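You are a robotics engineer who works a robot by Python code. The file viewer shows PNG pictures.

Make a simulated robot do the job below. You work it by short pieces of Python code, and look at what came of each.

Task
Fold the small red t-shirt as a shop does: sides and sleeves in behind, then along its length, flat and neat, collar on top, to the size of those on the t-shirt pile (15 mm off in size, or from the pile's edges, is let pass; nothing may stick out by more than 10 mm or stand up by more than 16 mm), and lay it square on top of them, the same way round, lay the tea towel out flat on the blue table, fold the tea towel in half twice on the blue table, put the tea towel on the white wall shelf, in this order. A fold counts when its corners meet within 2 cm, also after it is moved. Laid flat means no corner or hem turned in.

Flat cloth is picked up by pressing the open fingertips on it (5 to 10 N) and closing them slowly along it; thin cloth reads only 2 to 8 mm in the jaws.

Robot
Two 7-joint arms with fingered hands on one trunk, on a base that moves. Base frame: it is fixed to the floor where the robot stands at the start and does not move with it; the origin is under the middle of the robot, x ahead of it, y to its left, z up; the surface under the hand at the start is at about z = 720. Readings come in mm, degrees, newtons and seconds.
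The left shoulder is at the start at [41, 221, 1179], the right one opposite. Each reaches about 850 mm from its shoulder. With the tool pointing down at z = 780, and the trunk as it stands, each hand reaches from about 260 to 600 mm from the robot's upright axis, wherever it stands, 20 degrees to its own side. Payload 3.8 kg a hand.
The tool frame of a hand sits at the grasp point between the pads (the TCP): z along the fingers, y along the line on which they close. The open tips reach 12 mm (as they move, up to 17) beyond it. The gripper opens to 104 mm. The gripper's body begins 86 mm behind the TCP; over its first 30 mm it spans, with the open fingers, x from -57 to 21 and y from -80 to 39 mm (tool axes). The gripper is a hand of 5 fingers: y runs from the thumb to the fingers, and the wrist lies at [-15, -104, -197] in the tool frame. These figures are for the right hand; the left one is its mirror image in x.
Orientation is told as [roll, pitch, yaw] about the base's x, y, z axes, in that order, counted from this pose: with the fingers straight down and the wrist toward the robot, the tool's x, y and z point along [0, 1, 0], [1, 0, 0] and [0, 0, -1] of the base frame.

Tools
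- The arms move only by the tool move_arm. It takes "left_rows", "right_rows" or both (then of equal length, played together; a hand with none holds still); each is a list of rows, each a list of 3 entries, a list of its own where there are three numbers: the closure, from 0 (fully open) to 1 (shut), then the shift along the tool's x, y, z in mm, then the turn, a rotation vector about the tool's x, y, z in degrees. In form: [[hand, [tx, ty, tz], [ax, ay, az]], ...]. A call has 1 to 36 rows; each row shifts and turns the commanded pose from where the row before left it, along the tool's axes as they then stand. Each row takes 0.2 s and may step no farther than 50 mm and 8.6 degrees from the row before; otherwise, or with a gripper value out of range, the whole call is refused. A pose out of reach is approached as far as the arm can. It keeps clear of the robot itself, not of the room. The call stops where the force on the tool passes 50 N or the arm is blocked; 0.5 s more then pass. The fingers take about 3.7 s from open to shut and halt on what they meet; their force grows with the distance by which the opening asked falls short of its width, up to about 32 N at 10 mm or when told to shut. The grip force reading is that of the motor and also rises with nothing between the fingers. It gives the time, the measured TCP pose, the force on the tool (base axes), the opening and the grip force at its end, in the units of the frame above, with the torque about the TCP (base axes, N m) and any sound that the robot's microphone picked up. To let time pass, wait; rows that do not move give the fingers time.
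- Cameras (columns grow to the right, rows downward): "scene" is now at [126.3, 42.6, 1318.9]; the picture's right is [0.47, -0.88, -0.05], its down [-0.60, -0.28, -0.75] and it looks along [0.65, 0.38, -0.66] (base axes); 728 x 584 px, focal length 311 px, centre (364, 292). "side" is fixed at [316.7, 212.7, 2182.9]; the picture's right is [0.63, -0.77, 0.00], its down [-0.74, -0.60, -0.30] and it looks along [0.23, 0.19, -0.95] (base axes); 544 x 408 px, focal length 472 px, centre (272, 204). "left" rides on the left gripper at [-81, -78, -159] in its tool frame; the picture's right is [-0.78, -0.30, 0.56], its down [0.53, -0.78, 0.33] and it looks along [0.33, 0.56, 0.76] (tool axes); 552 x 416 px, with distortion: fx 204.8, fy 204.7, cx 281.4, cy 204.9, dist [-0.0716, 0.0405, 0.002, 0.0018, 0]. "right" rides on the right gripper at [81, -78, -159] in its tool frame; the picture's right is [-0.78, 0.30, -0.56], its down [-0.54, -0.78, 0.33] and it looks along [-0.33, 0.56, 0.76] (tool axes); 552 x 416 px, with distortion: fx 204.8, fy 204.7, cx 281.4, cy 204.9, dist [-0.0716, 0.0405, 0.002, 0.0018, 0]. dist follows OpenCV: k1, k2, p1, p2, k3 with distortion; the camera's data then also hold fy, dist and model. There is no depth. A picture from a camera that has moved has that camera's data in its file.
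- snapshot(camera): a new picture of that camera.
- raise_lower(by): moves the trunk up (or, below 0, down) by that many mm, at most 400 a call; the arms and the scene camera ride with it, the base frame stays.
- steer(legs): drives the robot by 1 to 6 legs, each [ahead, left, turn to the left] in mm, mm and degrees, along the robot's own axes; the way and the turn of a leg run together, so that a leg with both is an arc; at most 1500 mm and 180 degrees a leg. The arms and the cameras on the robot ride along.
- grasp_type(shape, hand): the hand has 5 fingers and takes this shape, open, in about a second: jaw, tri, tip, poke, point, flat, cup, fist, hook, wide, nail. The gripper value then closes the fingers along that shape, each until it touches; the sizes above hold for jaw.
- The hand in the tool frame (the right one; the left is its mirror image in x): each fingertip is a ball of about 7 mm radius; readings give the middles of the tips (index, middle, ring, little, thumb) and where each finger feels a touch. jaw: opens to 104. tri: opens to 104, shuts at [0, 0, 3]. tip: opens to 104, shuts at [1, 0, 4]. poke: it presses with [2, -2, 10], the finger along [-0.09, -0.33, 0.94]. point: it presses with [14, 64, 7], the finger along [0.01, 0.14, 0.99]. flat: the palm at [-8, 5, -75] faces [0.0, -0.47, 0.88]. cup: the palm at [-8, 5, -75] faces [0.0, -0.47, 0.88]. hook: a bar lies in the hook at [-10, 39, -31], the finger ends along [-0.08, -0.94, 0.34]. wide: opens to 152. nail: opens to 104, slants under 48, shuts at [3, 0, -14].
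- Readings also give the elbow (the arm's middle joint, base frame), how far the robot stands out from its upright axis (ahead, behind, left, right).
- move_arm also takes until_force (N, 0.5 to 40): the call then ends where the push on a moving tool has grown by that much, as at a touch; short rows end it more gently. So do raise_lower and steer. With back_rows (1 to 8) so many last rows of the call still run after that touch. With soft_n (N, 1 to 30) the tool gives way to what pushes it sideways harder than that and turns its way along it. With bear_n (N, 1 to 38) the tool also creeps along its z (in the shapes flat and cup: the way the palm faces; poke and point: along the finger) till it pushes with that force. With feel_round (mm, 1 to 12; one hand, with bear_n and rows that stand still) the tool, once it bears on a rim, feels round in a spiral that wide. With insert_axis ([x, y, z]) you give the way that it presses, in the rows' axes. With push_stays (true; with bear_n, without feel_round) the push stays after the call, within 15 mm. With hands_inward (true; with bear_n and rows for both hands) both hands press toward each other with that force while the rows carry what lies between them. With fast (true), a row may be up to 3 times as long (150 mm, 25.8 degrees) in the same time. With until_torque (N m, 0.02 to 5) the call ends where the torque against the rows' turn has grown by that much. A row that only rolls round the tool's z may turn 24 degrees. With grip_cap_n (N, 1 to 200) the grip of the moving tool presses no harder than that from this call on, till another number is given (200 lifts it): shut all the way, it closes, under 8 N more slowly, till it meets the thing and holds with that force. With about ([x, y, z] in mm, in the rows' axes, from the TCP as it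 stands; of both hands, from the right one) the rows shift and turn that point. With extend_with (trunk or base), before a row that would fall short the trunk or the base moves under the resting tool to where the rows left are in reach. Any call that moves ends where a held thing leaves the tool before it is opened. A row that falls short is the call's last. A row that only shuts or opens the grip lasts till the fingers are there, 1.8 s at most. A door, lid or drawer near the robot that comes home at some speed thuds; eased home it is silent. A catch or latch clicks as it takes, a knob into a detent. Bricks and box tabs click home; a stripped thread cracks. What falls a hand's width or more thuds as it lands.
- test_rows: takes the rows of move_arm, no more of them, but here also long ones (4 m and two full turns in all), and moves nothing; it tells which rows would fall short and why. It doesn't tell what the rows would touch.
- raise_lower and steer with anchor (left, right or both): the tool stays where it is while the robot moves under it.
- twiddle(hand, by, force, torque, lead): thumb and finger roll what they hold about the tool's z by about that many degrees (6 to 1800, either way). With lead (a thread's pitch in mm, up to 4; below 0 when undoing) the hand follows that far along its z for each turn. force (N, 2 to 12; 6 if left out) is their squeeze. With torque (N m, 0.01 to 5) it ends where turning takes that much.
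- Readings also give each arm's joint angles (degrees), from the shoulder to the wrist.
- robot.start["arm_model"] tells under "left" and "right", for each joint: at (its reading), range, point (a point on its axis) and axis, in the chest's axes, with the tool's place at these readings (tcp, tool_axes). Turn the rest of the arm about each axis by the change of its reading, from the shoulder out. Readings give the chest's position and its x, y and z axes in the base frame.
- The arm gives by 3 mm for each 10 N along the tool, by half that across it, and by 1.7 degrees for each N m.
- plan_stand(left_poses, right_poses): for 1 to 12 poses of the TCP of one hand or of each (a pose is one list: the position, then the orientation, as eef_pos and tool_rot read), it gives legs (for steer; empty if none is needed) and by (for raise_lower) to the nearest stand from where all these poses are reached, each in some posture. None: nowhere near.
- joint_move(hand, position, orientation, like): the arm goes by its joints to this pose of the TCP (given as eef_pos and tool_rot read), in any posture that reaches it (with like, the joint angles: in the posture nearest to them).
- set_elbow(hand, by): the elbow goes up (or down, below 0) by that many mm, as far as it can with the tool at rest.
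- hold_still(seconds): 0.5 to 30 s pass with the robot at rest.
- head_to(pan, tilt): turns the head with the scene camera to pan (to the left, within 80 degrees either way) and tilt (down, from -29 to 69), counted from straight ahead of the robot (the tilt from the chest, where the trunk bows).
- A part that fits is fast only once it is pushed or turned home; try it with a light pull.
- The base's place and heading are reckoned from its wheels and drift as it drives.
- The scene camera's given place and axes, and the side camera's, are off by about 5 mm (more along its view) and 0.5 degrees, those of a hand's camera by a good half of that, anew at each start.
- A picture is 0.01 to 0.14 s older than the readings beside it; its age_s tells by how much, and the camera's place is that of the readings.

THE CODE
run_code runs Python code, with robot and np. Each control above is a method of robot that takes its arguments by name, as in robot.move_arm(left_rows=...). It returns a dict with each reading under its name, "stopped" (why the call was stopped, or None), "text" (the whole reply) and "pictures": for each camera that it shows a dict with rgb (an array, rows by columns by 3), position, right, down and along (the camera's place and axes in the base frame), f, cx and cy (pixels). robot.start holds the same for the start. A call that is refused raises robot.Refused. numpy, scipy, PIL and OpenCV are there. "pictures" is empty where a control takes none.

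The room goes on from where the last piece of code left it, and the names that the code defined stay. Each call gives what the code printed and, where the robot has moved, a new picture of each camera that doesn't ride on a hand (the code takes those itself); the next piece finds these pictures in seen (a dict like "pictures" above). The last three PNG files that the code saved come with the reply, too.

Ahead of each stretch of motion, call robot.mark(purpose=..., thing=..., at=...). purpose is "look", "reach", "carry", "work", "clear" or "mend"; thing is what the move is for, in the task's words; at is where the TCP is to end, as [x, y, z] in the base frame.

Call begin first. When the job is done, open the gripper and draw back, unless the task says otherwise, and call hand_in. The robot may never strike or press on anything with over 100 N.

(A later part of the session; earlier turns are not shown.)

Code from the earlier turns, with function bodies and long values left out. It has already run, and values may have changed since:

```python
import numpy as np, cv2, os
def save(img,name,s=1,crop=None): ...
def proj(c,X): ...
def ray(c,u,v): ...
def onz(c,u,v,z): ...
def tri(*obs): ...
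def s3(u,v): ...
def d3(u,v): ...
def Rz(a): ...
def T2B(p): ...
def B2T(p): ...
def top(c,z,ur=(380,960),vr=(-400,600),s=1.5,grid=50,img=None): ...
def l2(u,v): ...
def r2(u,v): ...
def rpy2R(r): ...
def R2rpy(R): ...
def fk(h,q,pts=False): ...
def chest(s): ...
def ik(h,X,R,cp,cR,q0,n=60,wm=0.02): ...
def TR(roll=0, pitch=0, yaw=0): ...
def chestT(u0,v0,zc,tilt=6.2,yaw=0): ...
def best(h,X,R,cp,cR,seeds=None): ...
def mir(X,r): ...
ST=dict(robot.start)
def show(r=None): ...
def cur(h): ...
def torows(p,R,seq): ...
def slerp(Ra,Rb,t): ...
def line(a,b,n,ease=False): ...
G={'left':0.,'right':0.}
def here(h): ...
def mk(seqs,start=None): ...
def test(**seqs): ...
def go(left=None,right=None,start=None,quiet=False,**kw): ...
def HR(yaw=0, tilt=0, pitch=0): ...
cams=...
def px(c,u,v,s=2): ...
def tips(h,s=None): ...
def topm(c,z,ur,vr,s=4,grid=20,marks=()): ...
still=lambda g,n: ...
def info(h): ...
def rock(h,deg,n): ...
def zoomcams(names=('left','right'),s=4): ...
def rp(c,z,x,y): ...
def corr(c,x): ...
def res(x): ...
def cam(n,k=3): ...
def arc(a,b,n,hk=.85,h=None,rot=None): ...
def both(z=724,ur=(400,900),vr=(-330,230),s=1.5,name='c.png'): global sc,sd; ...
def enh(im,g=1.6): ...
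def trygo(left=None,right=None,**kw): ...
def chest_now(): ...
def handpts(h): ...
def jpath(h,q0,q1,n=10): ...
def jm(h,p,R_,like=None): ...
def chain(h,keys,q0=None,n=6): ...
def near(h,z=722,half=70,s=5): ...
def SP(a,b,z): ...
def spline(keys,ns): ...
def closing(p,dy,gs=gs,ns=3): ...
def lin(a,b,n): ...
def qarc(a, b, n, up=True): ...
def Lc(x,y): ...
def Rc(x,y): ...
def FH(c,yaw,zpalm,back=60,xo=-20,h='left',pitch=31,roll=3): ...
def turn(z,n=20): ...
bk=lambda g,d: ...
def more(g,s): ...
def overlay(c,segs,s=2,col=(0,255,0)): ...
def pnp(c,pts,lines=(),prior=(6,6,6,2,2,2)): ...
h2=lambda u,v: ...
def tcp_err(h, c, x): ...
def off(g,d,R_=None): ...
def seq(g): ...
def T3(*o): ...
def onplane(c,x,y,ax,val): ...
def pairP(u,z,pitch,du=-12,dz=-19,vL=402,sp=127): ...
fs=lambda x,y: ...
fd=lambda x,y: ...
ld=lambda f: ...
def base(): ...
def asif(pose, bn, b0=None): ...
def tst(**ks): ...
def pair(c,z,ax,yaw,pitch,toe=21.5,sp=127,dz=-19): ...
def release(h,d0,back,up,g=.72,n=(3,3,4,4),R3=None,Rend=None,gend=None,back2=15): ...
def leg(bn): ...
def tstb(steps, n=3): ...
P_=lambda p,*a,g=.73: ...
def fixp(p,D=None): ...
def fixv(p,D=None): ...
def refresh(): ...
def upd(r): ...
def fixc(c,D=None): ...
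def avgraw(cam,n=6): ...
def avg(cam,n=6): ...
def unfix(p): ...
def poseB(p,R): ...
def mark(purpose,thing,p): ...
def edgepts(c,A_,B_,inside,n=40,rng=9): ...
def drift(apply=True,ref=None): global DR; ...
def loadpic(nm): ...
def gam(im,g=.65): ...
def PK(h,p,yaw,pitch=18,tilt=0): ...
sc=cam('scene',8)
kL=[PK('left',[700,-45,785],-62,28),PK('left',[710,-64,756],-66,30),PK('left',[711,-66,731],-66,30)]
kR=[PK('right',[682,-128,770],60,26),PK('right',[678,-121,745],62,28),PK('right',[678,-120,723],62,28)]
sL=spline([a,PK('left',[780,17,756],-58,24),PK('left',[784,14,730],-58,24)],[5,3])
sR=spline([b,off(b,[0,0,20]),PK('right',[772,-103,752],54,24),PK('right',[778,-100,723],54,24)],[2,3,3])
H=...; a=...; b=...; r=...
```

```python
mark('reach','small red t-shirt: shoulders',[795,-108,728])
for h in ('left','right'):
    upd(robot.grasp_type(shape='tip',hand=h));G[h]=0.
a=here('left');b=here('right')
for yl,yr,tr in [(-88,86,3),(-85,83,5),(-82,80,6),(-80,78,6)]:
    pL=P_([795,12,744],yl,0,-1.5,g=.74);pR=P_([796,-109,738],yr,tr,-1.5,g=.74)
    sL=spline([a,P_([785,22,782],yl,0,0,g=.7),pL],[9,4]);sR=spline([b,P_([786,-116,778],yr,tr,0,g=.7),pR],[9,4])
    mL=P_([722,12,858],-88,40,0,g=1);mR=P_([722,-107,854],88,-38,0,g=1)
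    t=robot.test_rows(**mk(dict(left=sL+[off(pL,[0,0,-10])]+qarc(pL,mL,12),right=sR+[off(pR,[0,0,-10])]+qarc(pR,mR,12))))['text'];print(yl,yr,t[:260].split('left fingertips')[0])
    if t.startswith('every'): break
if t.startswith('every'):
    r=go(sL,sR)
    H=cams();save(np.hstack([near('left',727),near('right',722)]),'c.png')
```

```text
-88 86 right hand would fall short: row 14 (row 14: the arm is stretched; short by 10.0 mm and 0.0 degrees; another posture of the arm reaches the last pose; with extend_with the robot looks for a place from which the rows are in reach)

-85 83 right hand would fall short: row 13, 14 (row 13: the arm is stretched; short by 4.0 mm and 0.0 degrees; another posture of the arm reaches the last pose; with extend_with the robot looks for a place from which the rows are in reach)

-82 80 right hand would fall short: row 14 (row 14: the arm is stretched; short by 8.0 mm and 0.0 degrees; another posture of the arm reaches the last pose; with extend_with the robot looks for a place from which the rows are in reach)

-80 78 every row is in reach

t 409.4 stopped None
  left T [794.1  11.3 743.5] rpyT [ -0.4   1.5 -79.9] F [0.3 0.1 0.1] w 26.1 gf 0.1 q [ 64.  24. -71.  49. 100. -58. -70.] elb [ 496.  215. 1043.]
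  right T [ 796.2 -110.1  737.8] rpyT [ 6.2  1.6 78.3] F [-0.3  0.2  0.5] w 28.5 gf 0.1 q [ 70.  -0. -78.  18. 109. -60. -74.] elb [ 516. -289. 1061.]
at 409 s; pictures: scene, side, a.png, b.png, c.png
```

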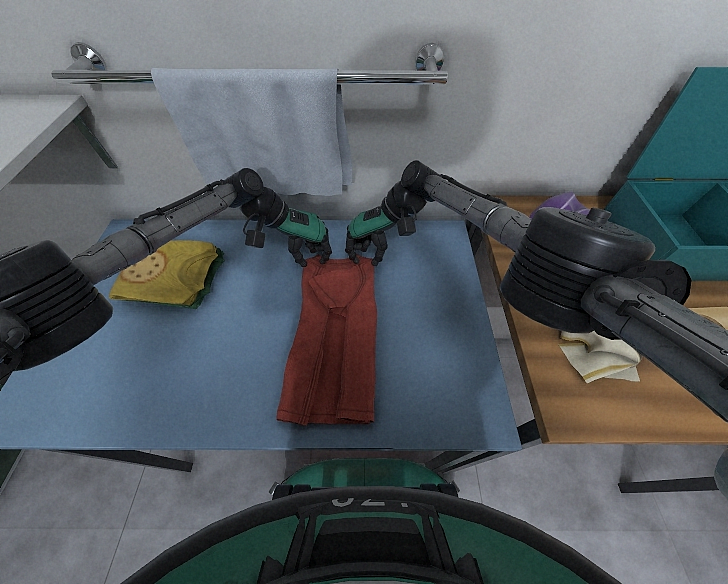

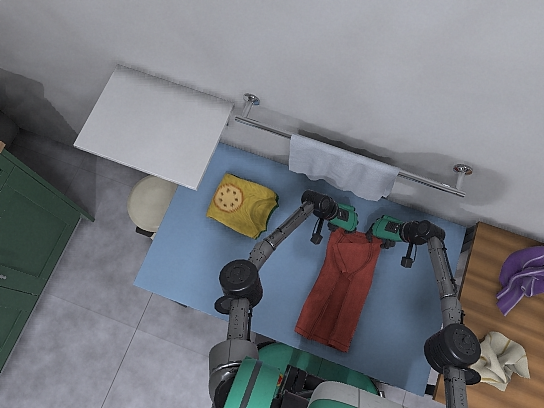

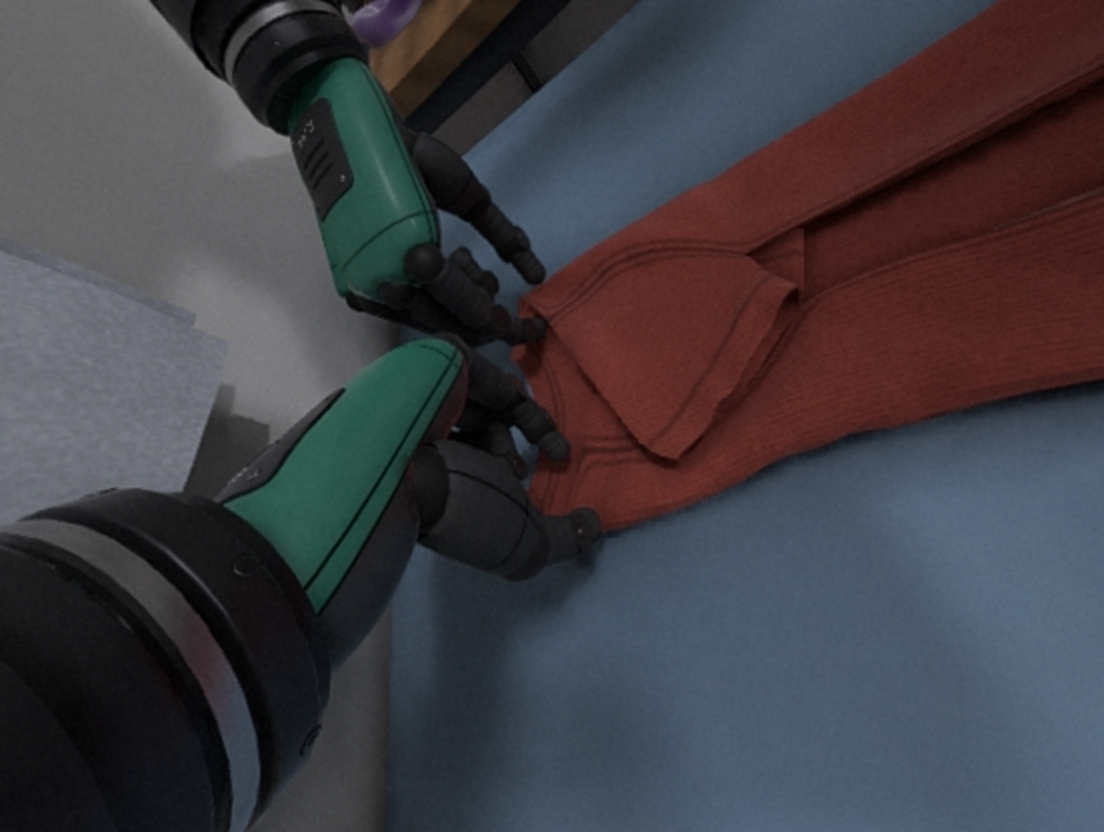

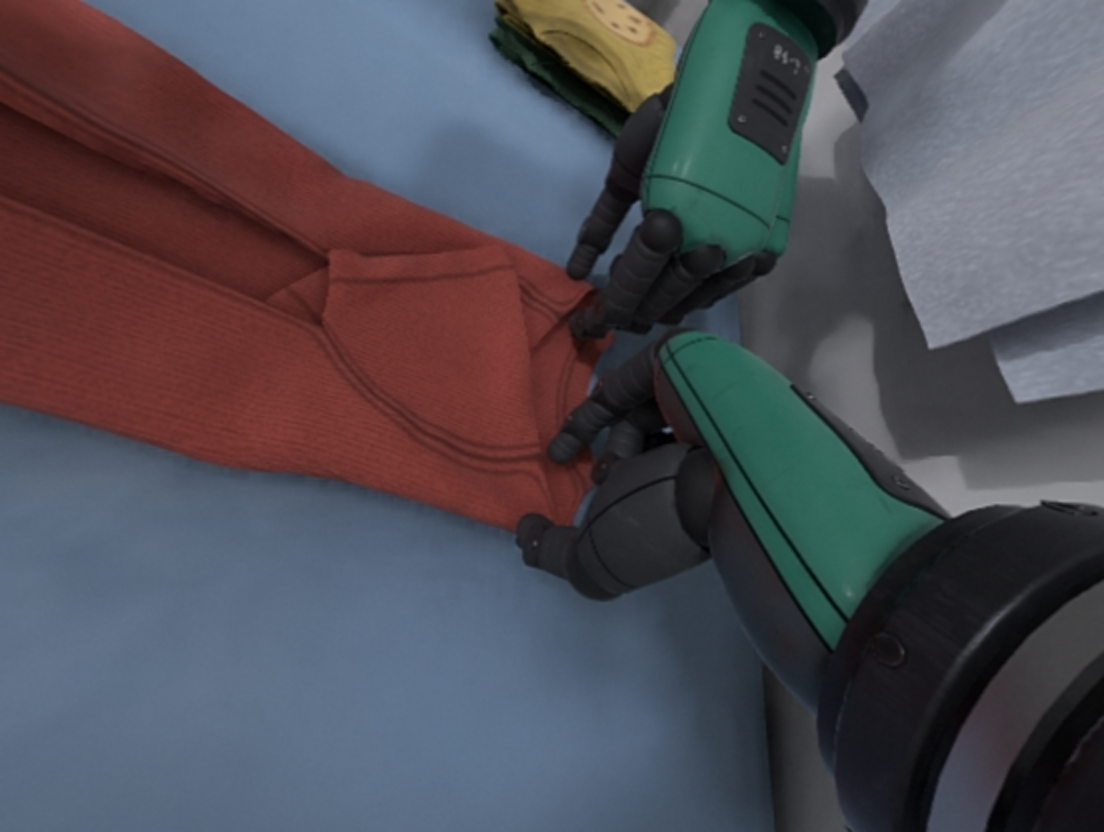

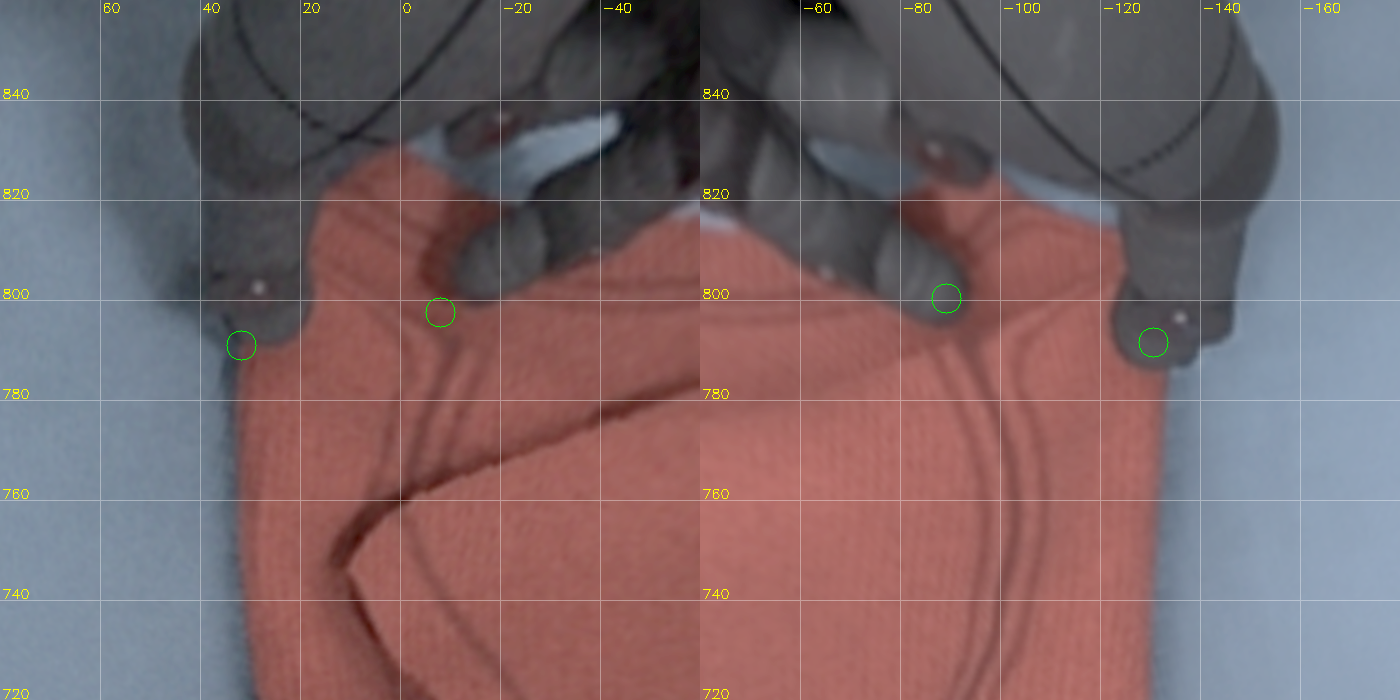

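```python
a=here('left');b=here('right')
pL=(a[0]+[-7,-4,-8],a[1],.74);pR=(b[0]+[-8,5,-9],b[1],.74)
gs=[.78,.82,.86,.895,.93,.965,1]
r=go(lin(a,pL,2)+[pL]*4+closing(pL,2,gs),lin(b,pR,2)+[pR]*4+closing(pR,2,gs),bear_n=6);info('left');info('right')
H=zoomcams();both(728,(400,900),(-250,120),1.8)
```

```text
t 414.1 stopped None
  left T [787.3   5.1 734.3] rpyT [ -0.3   1.4 -79.8] F [-0.2  1.1  6.6] w 6.6 gf 32.2 q [ 63.  23. -71.  49.  99. -57. -70.] elb [ 493.  213. 1038.]
  right T [ 788.9 -102.5  729.1] rpyT [ 6.2  1.6 78.3] F [-1.3 -0.8  6.7] w 6.6 gf 31.8 q [ 69.  -0. -78.  20. 108. -59. -73.] elb [ 513. -288. 1055.]
  left Ftool [-0.1 -1.3 -6.6] Mtool [-0.072 -0.075  0.012] tips [[-1.2, 6.0, 1.8], [-0.8, -8.9, 1.7]] tipz [732.4 732.8] touch None
  right Ftool [ 1.9 -1.2 -6.5] Mtool [ 0.048 -0.102  0.058] tips [[1.9, 5.7, 2.2], [1.8, -7.7, 2.8]] tipz [727.  726.7] touch None
at 415 s; pictures: scene, side, a.png, b.png, c.png
```

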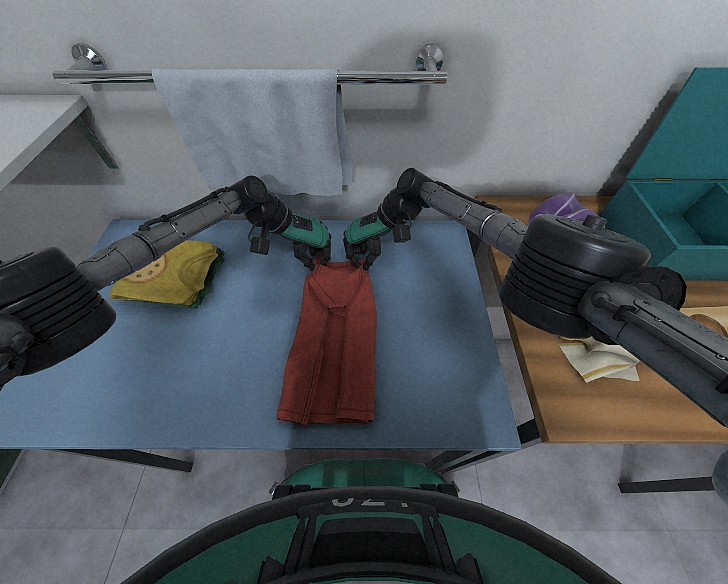

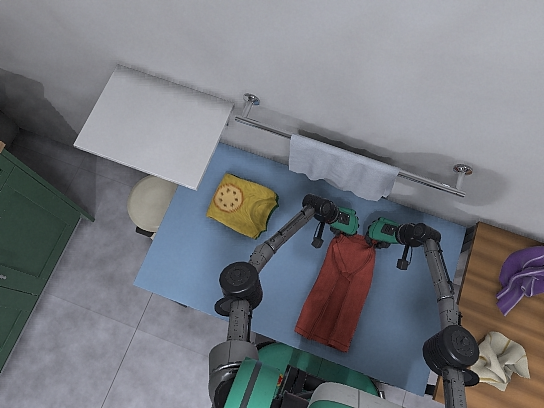

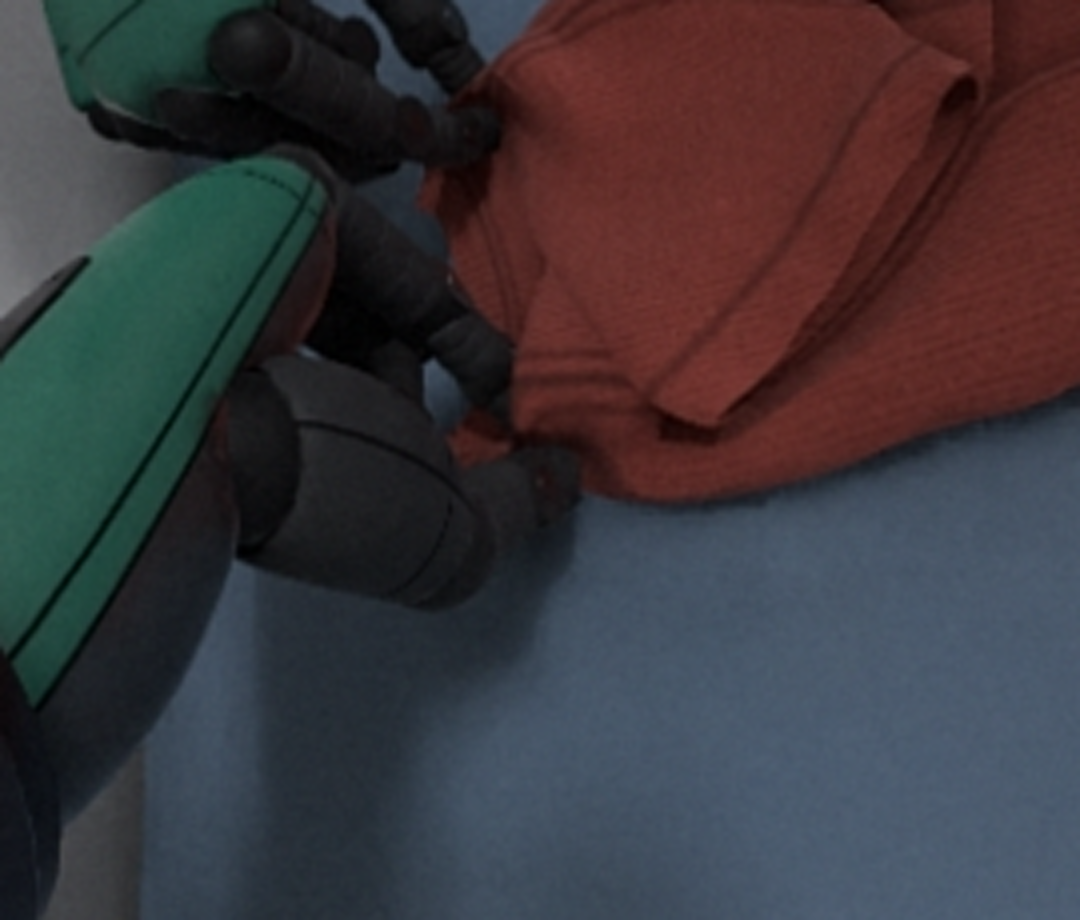

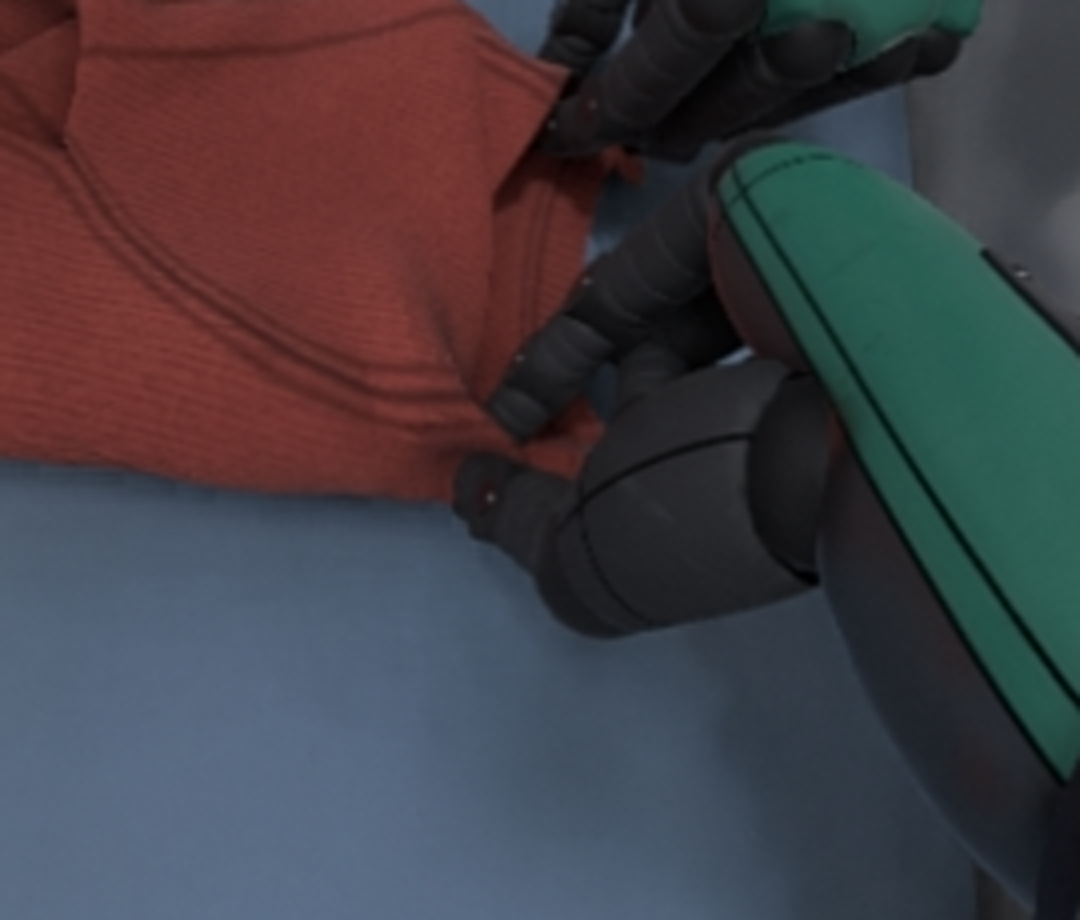

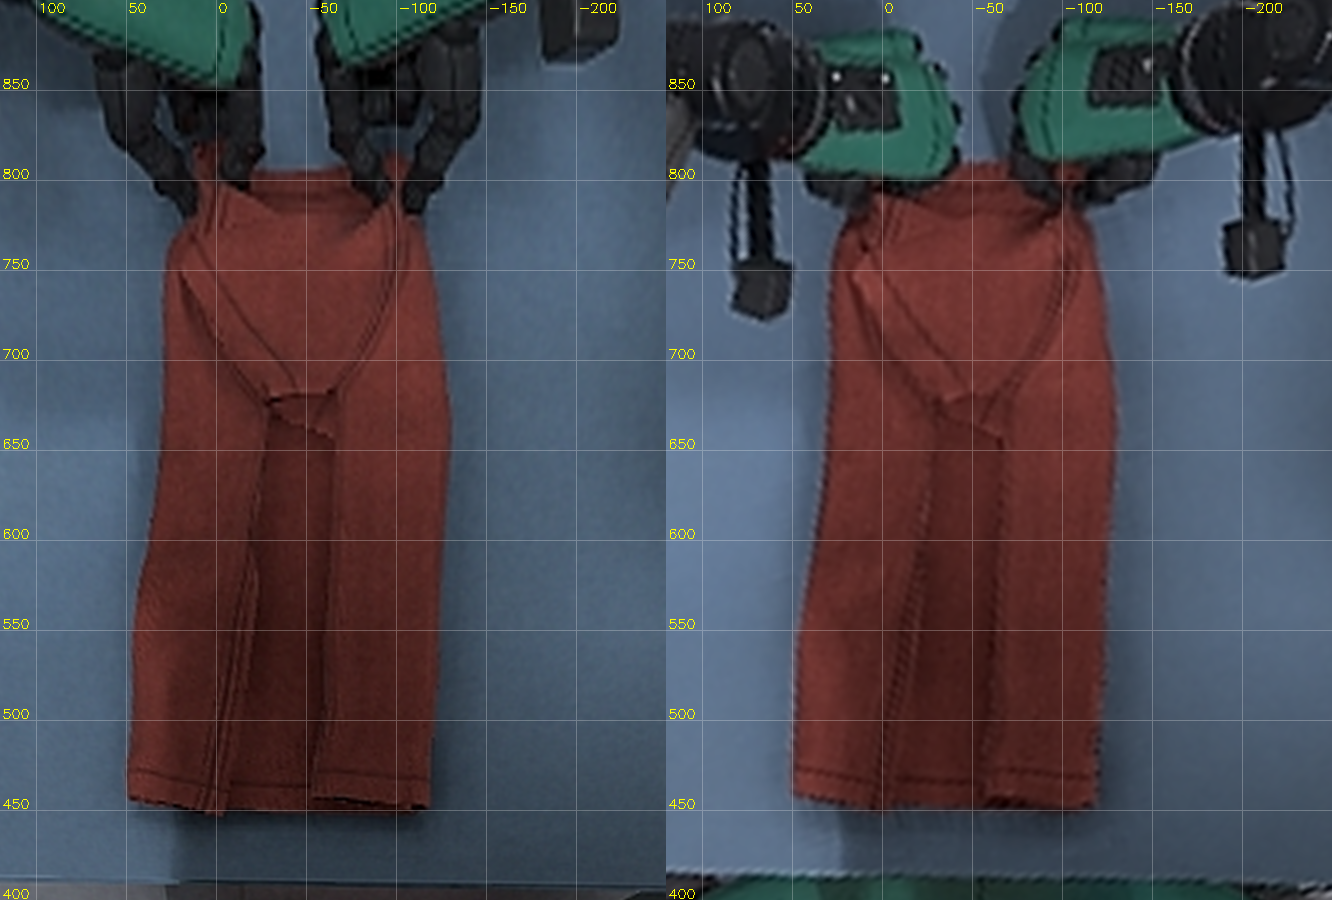

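```python
mL=P_([713,6,857],-85,40,0,g=1);mR=P_([714,-103,853],84,-38,0,g=1)
mark('work','small red t-shirt: fold along its length',[460,-90,750])
r=trygo(qarc(here('left'),mL,12),qarc(here('right'),mR,12))
if r:
    s1=cam('scene',2);save(s1['rgb'],'a.png',4,(230,170,490,450))
    if min(ST['left_grip_width'],ST['right_grip_width'])>3:
        r=upd(robot.steer(legs=[[-165,10,0]]));show();print(base())
    s1=cam('scene',3);save(s1['rgb'],'b.png',4,(230,130,490,400));both(728,(350,850),(-250,150),1.8)
```

```text
t 417.6 stopped None
  left T [712.7   6.1 854.5] rpyT [ 40.    0.  -85.5] F [ 0.9 -1.2  0.2] w 6.6 gf 31.8 q [ 53.  59. -71. 117.  45. -33. -32.] elb [ 391.  358. 1069.]
  right T [ 713.7 -102.9  849.7] rpyT [-38.1   0.2  83.9] F [-0.4  0.4  0.8] w 5.9 gf 31.8 q [ 70.  42. -90. 111.  32. -39.  -8.] elb [ 463. -490. 1076.]
t 419.9 stopped None
  left T [550.2  16.6 854. ] rpyT [ 39.9   0.  -85.5] F [ 0.6 -1.1  0.4] w 6.6 gf 32.1 q [ 53.  59. -71. 117.  45. -33. -32.] elb [ 227.  368. 1069.]
  right T [550.9 -92.2 849.2] rpyT [-38.    0.3  84. ] F [-0.6  0.   0.1] w 5.9 gf 32.0 q [ 70.  41. -90. 111.  32. -39.  -8.] elb [ 300. -480. 1076.]
[ 44.35885431 -87.31398251  -0.53265401]
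at 420 s; pictures: scene, side, a.png, b.png, c.png
```

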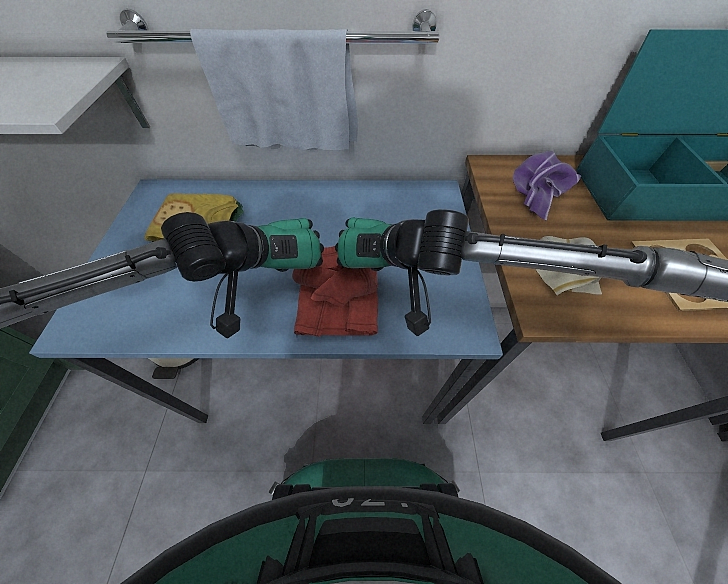

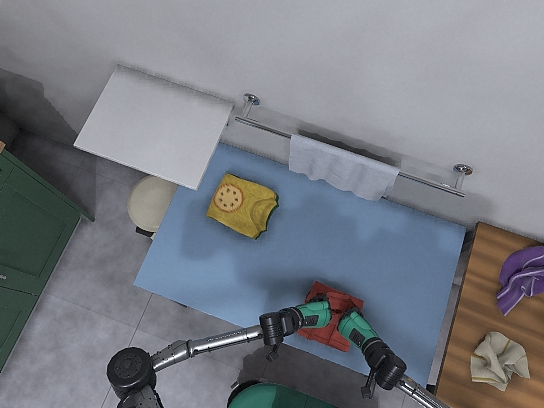

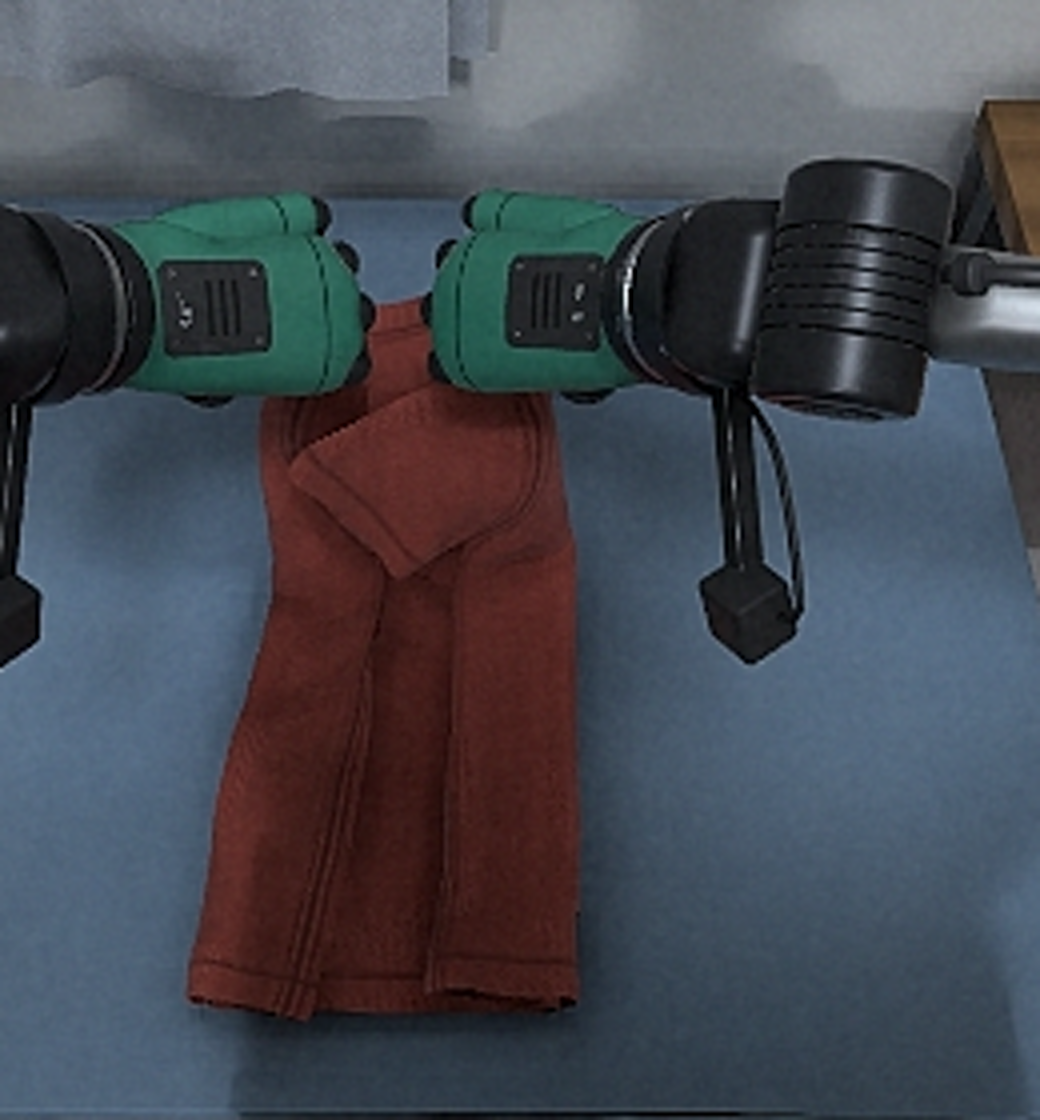

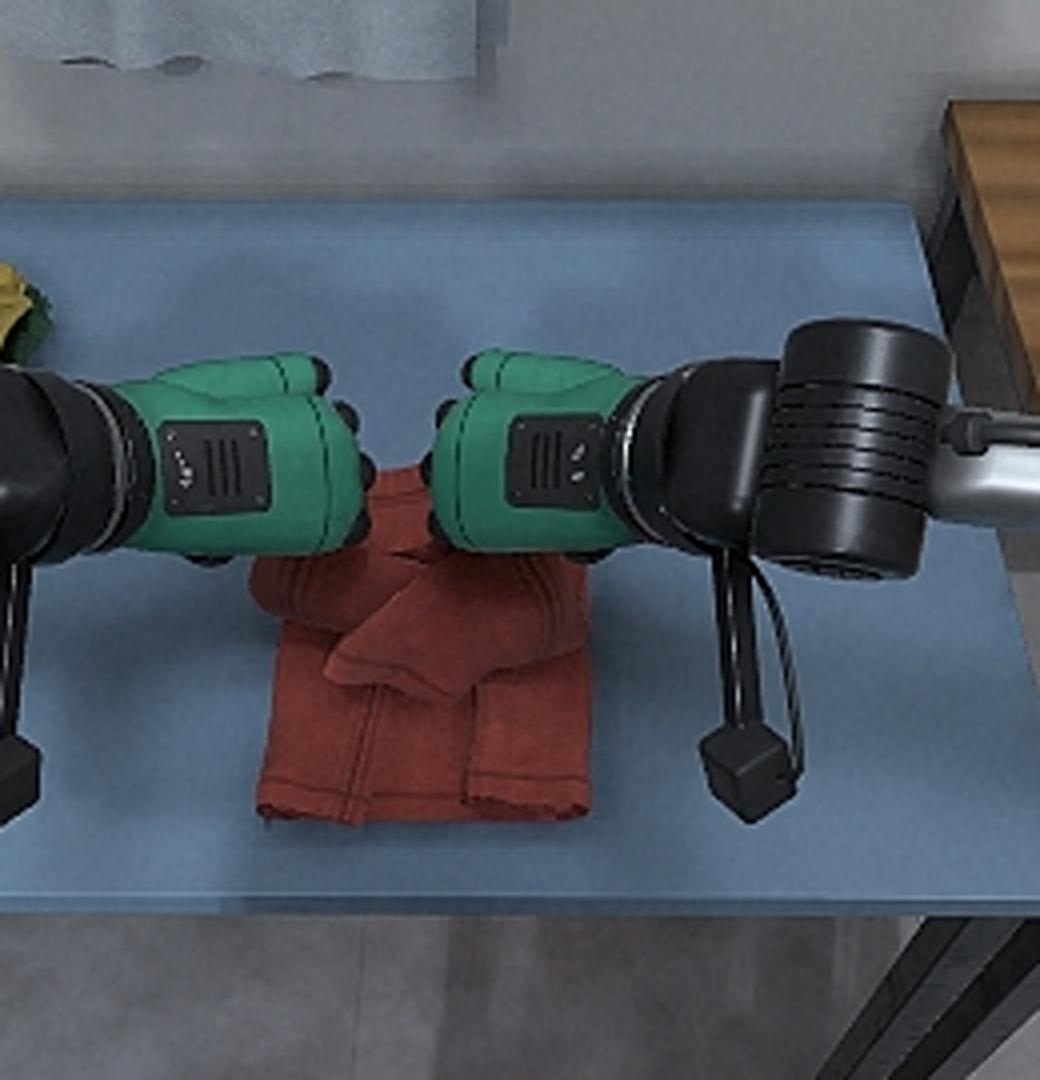

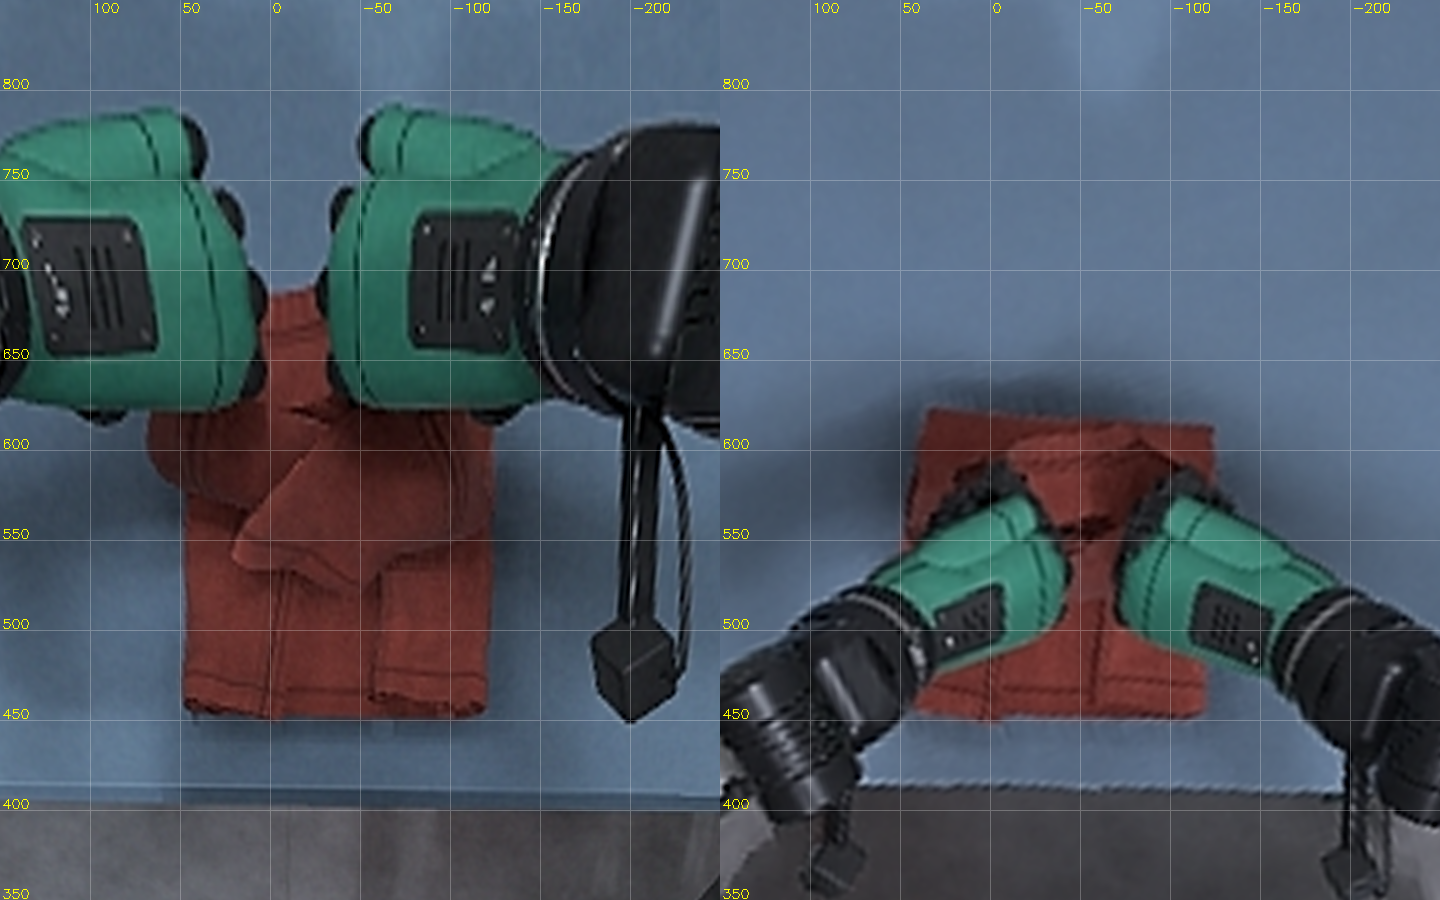

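```python
drift()
H={n:avg(n,6) for n in ('left','right')};sc=cam('scene',8);sd=cam('side',8)
save(gam(H['left']['rgb']),'a.png',3,(170,100,552,416));save(gam(H['right']['rgb']),'b.png',3,(0,100,382,416))
save(np.hstack([enh(top(c,732,(420,680),(-150,80),3.5,20),1.3) for c in (sc,sd)]),'c.png');show()
```

```text
drift [-7.08 -4.83 -0.54] n 98 mad 2.39
t 419.9 stopped None
  left T [547.9  16.  854. ] rpyT [ 39.9   0.  -85.6] F [ 0.6 -1.1  0.4] w 6.6 gf 32.1 q [ 53.  59. -71. 117.  45. -33. -32.] elb [ 226.  368. 1069.]
  right T [548.5 -92.8 849.2] rpyT [-38.    0.3  83.9] F [-0.6  0.   0.1] w 5.9 gf 32.0 q [ 70.  41. -90. 111.  32. -39.  -8.] elb [ 297. -480. 1076.]
at 420 s; pictures: a.png, b.png, c.png
```

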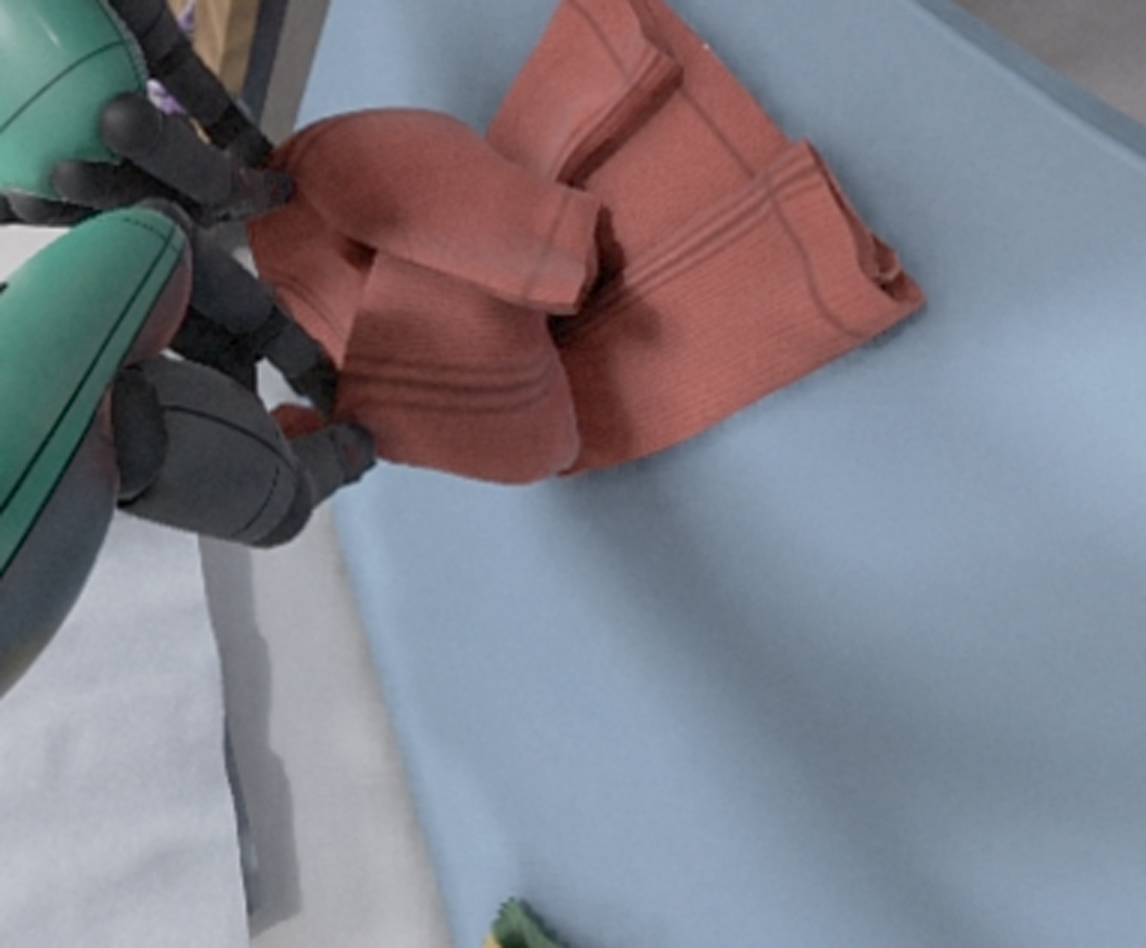

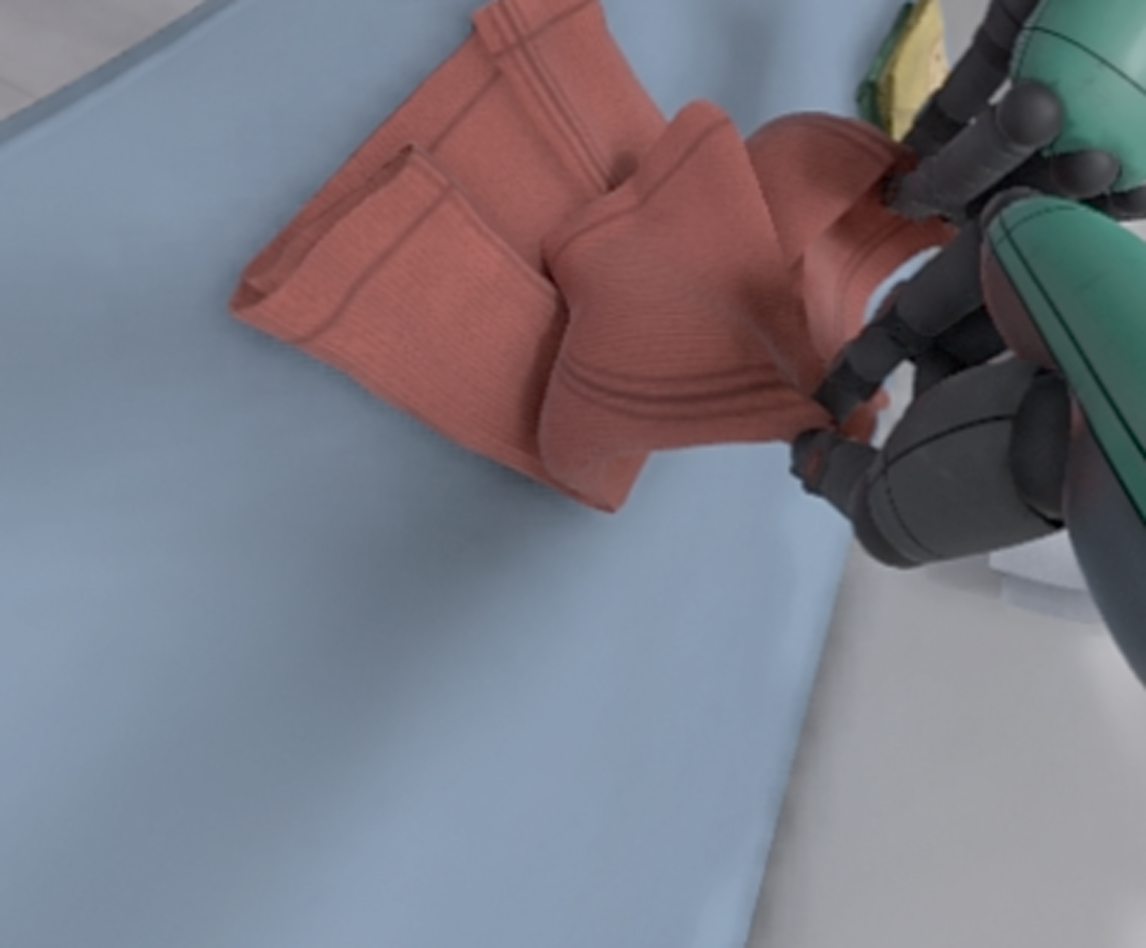

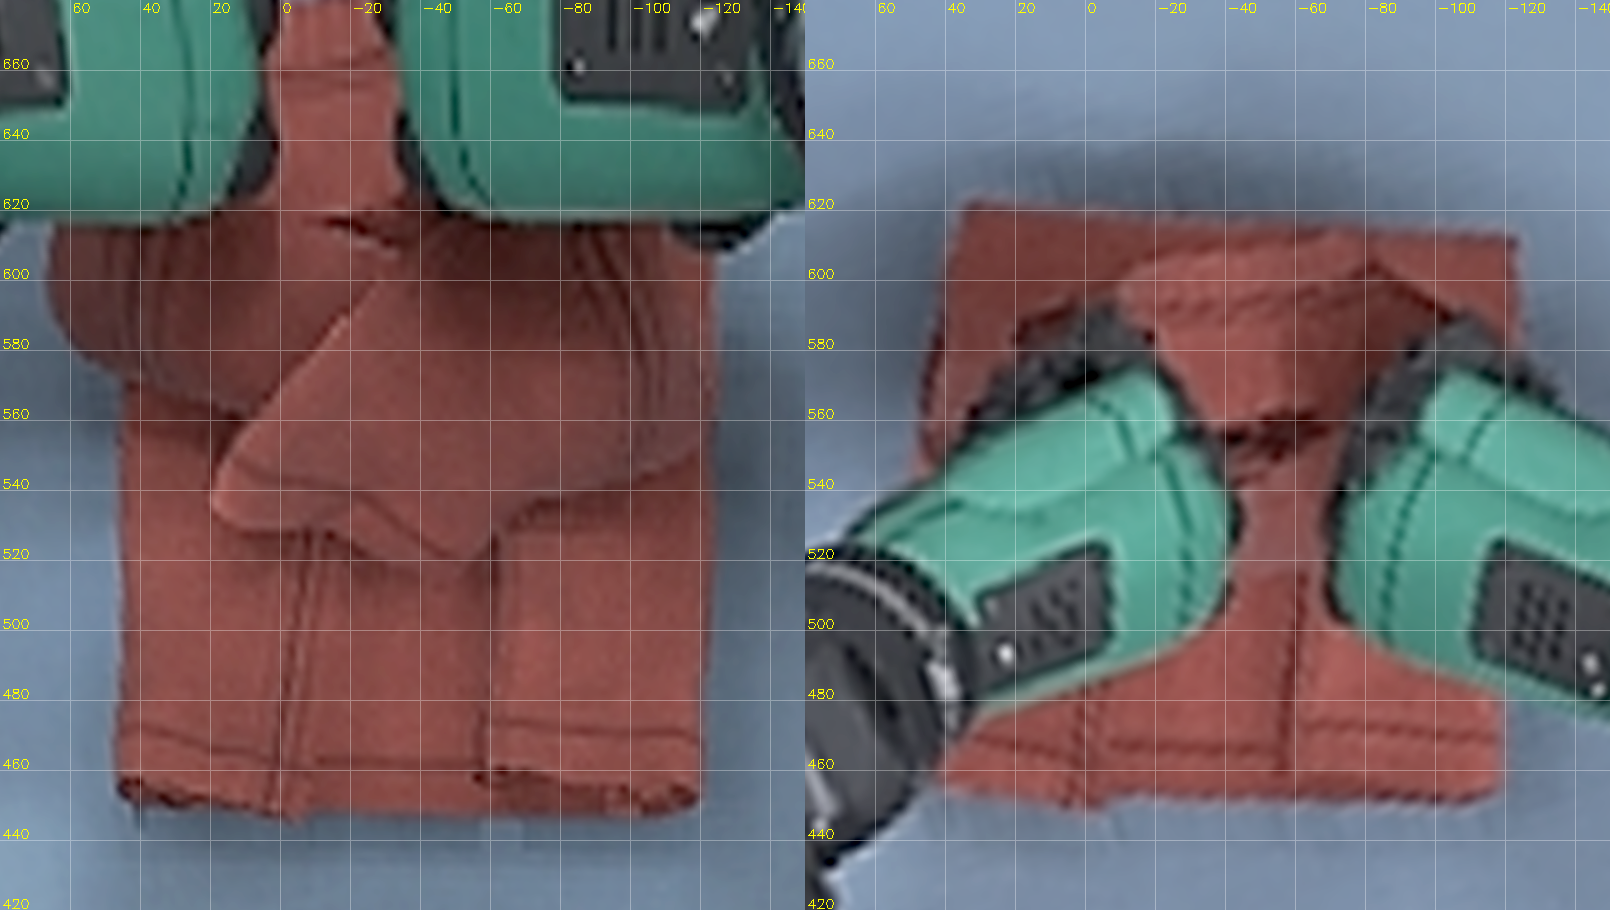

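```python
a=here('left');b=here('right')
def two(u,z,tl,vc=-38,sp=108.5,dz=-4.5,du=0,g=1):
    return P_([u+du,vc+sp/2,z],-87,tl,0,g=g),P_([u-du,vc-sp/2,z+dz],86,-tl+1,0,g=g)
ks=[two(600,880,36,-42),two(642,880,34,-45),two(603,866,42,-42),two(560,831,52,-39),two(522,795,60,-37)]
ns=[4,4,4,4,4]
r=trygo(spline([a]+[k[0] for k in ks],ns),spline([b]+[k[1] for k in ks],ns))
if r:
    H={n:avg(n,6) for n in ('left','right')};sc=cam('scene',8);sd=cam('side',8)
    save(gam(H['left']['rgb']),'a.png',3,(170,100,552,416));save(gam(H['right']['rgb']),'b.png',3,(0,100,382,416))
    save(np.hstack([enh(top(c,732,(420,680),(-150,80),3.5,20),1.3) for c in (sc,sd)]),'c.png')
```

```text
t 424.8 stopped None
  left T [521.2  17.7 795.2] rpyT [ 60.1   0.  -87. ] F [ 0.6 -1.6  0.7] w 6.6 gf 32.4 q [ 16.  52. -51. 116.  -5. -18. -22.] elb [142. 353. 992.]
  right T [521.  -91.3 790.8] rpyT [-59.2  -0.2  86.1] F [-0.4  0.4  0. ] w 5.9 gf 32.1 q [ 41.  41. -80. 110. -20. -34.   2.] elb [ 224. -476.  986.]
at 425 s; pictures: scene, side, a.png, b.png, c.png
```

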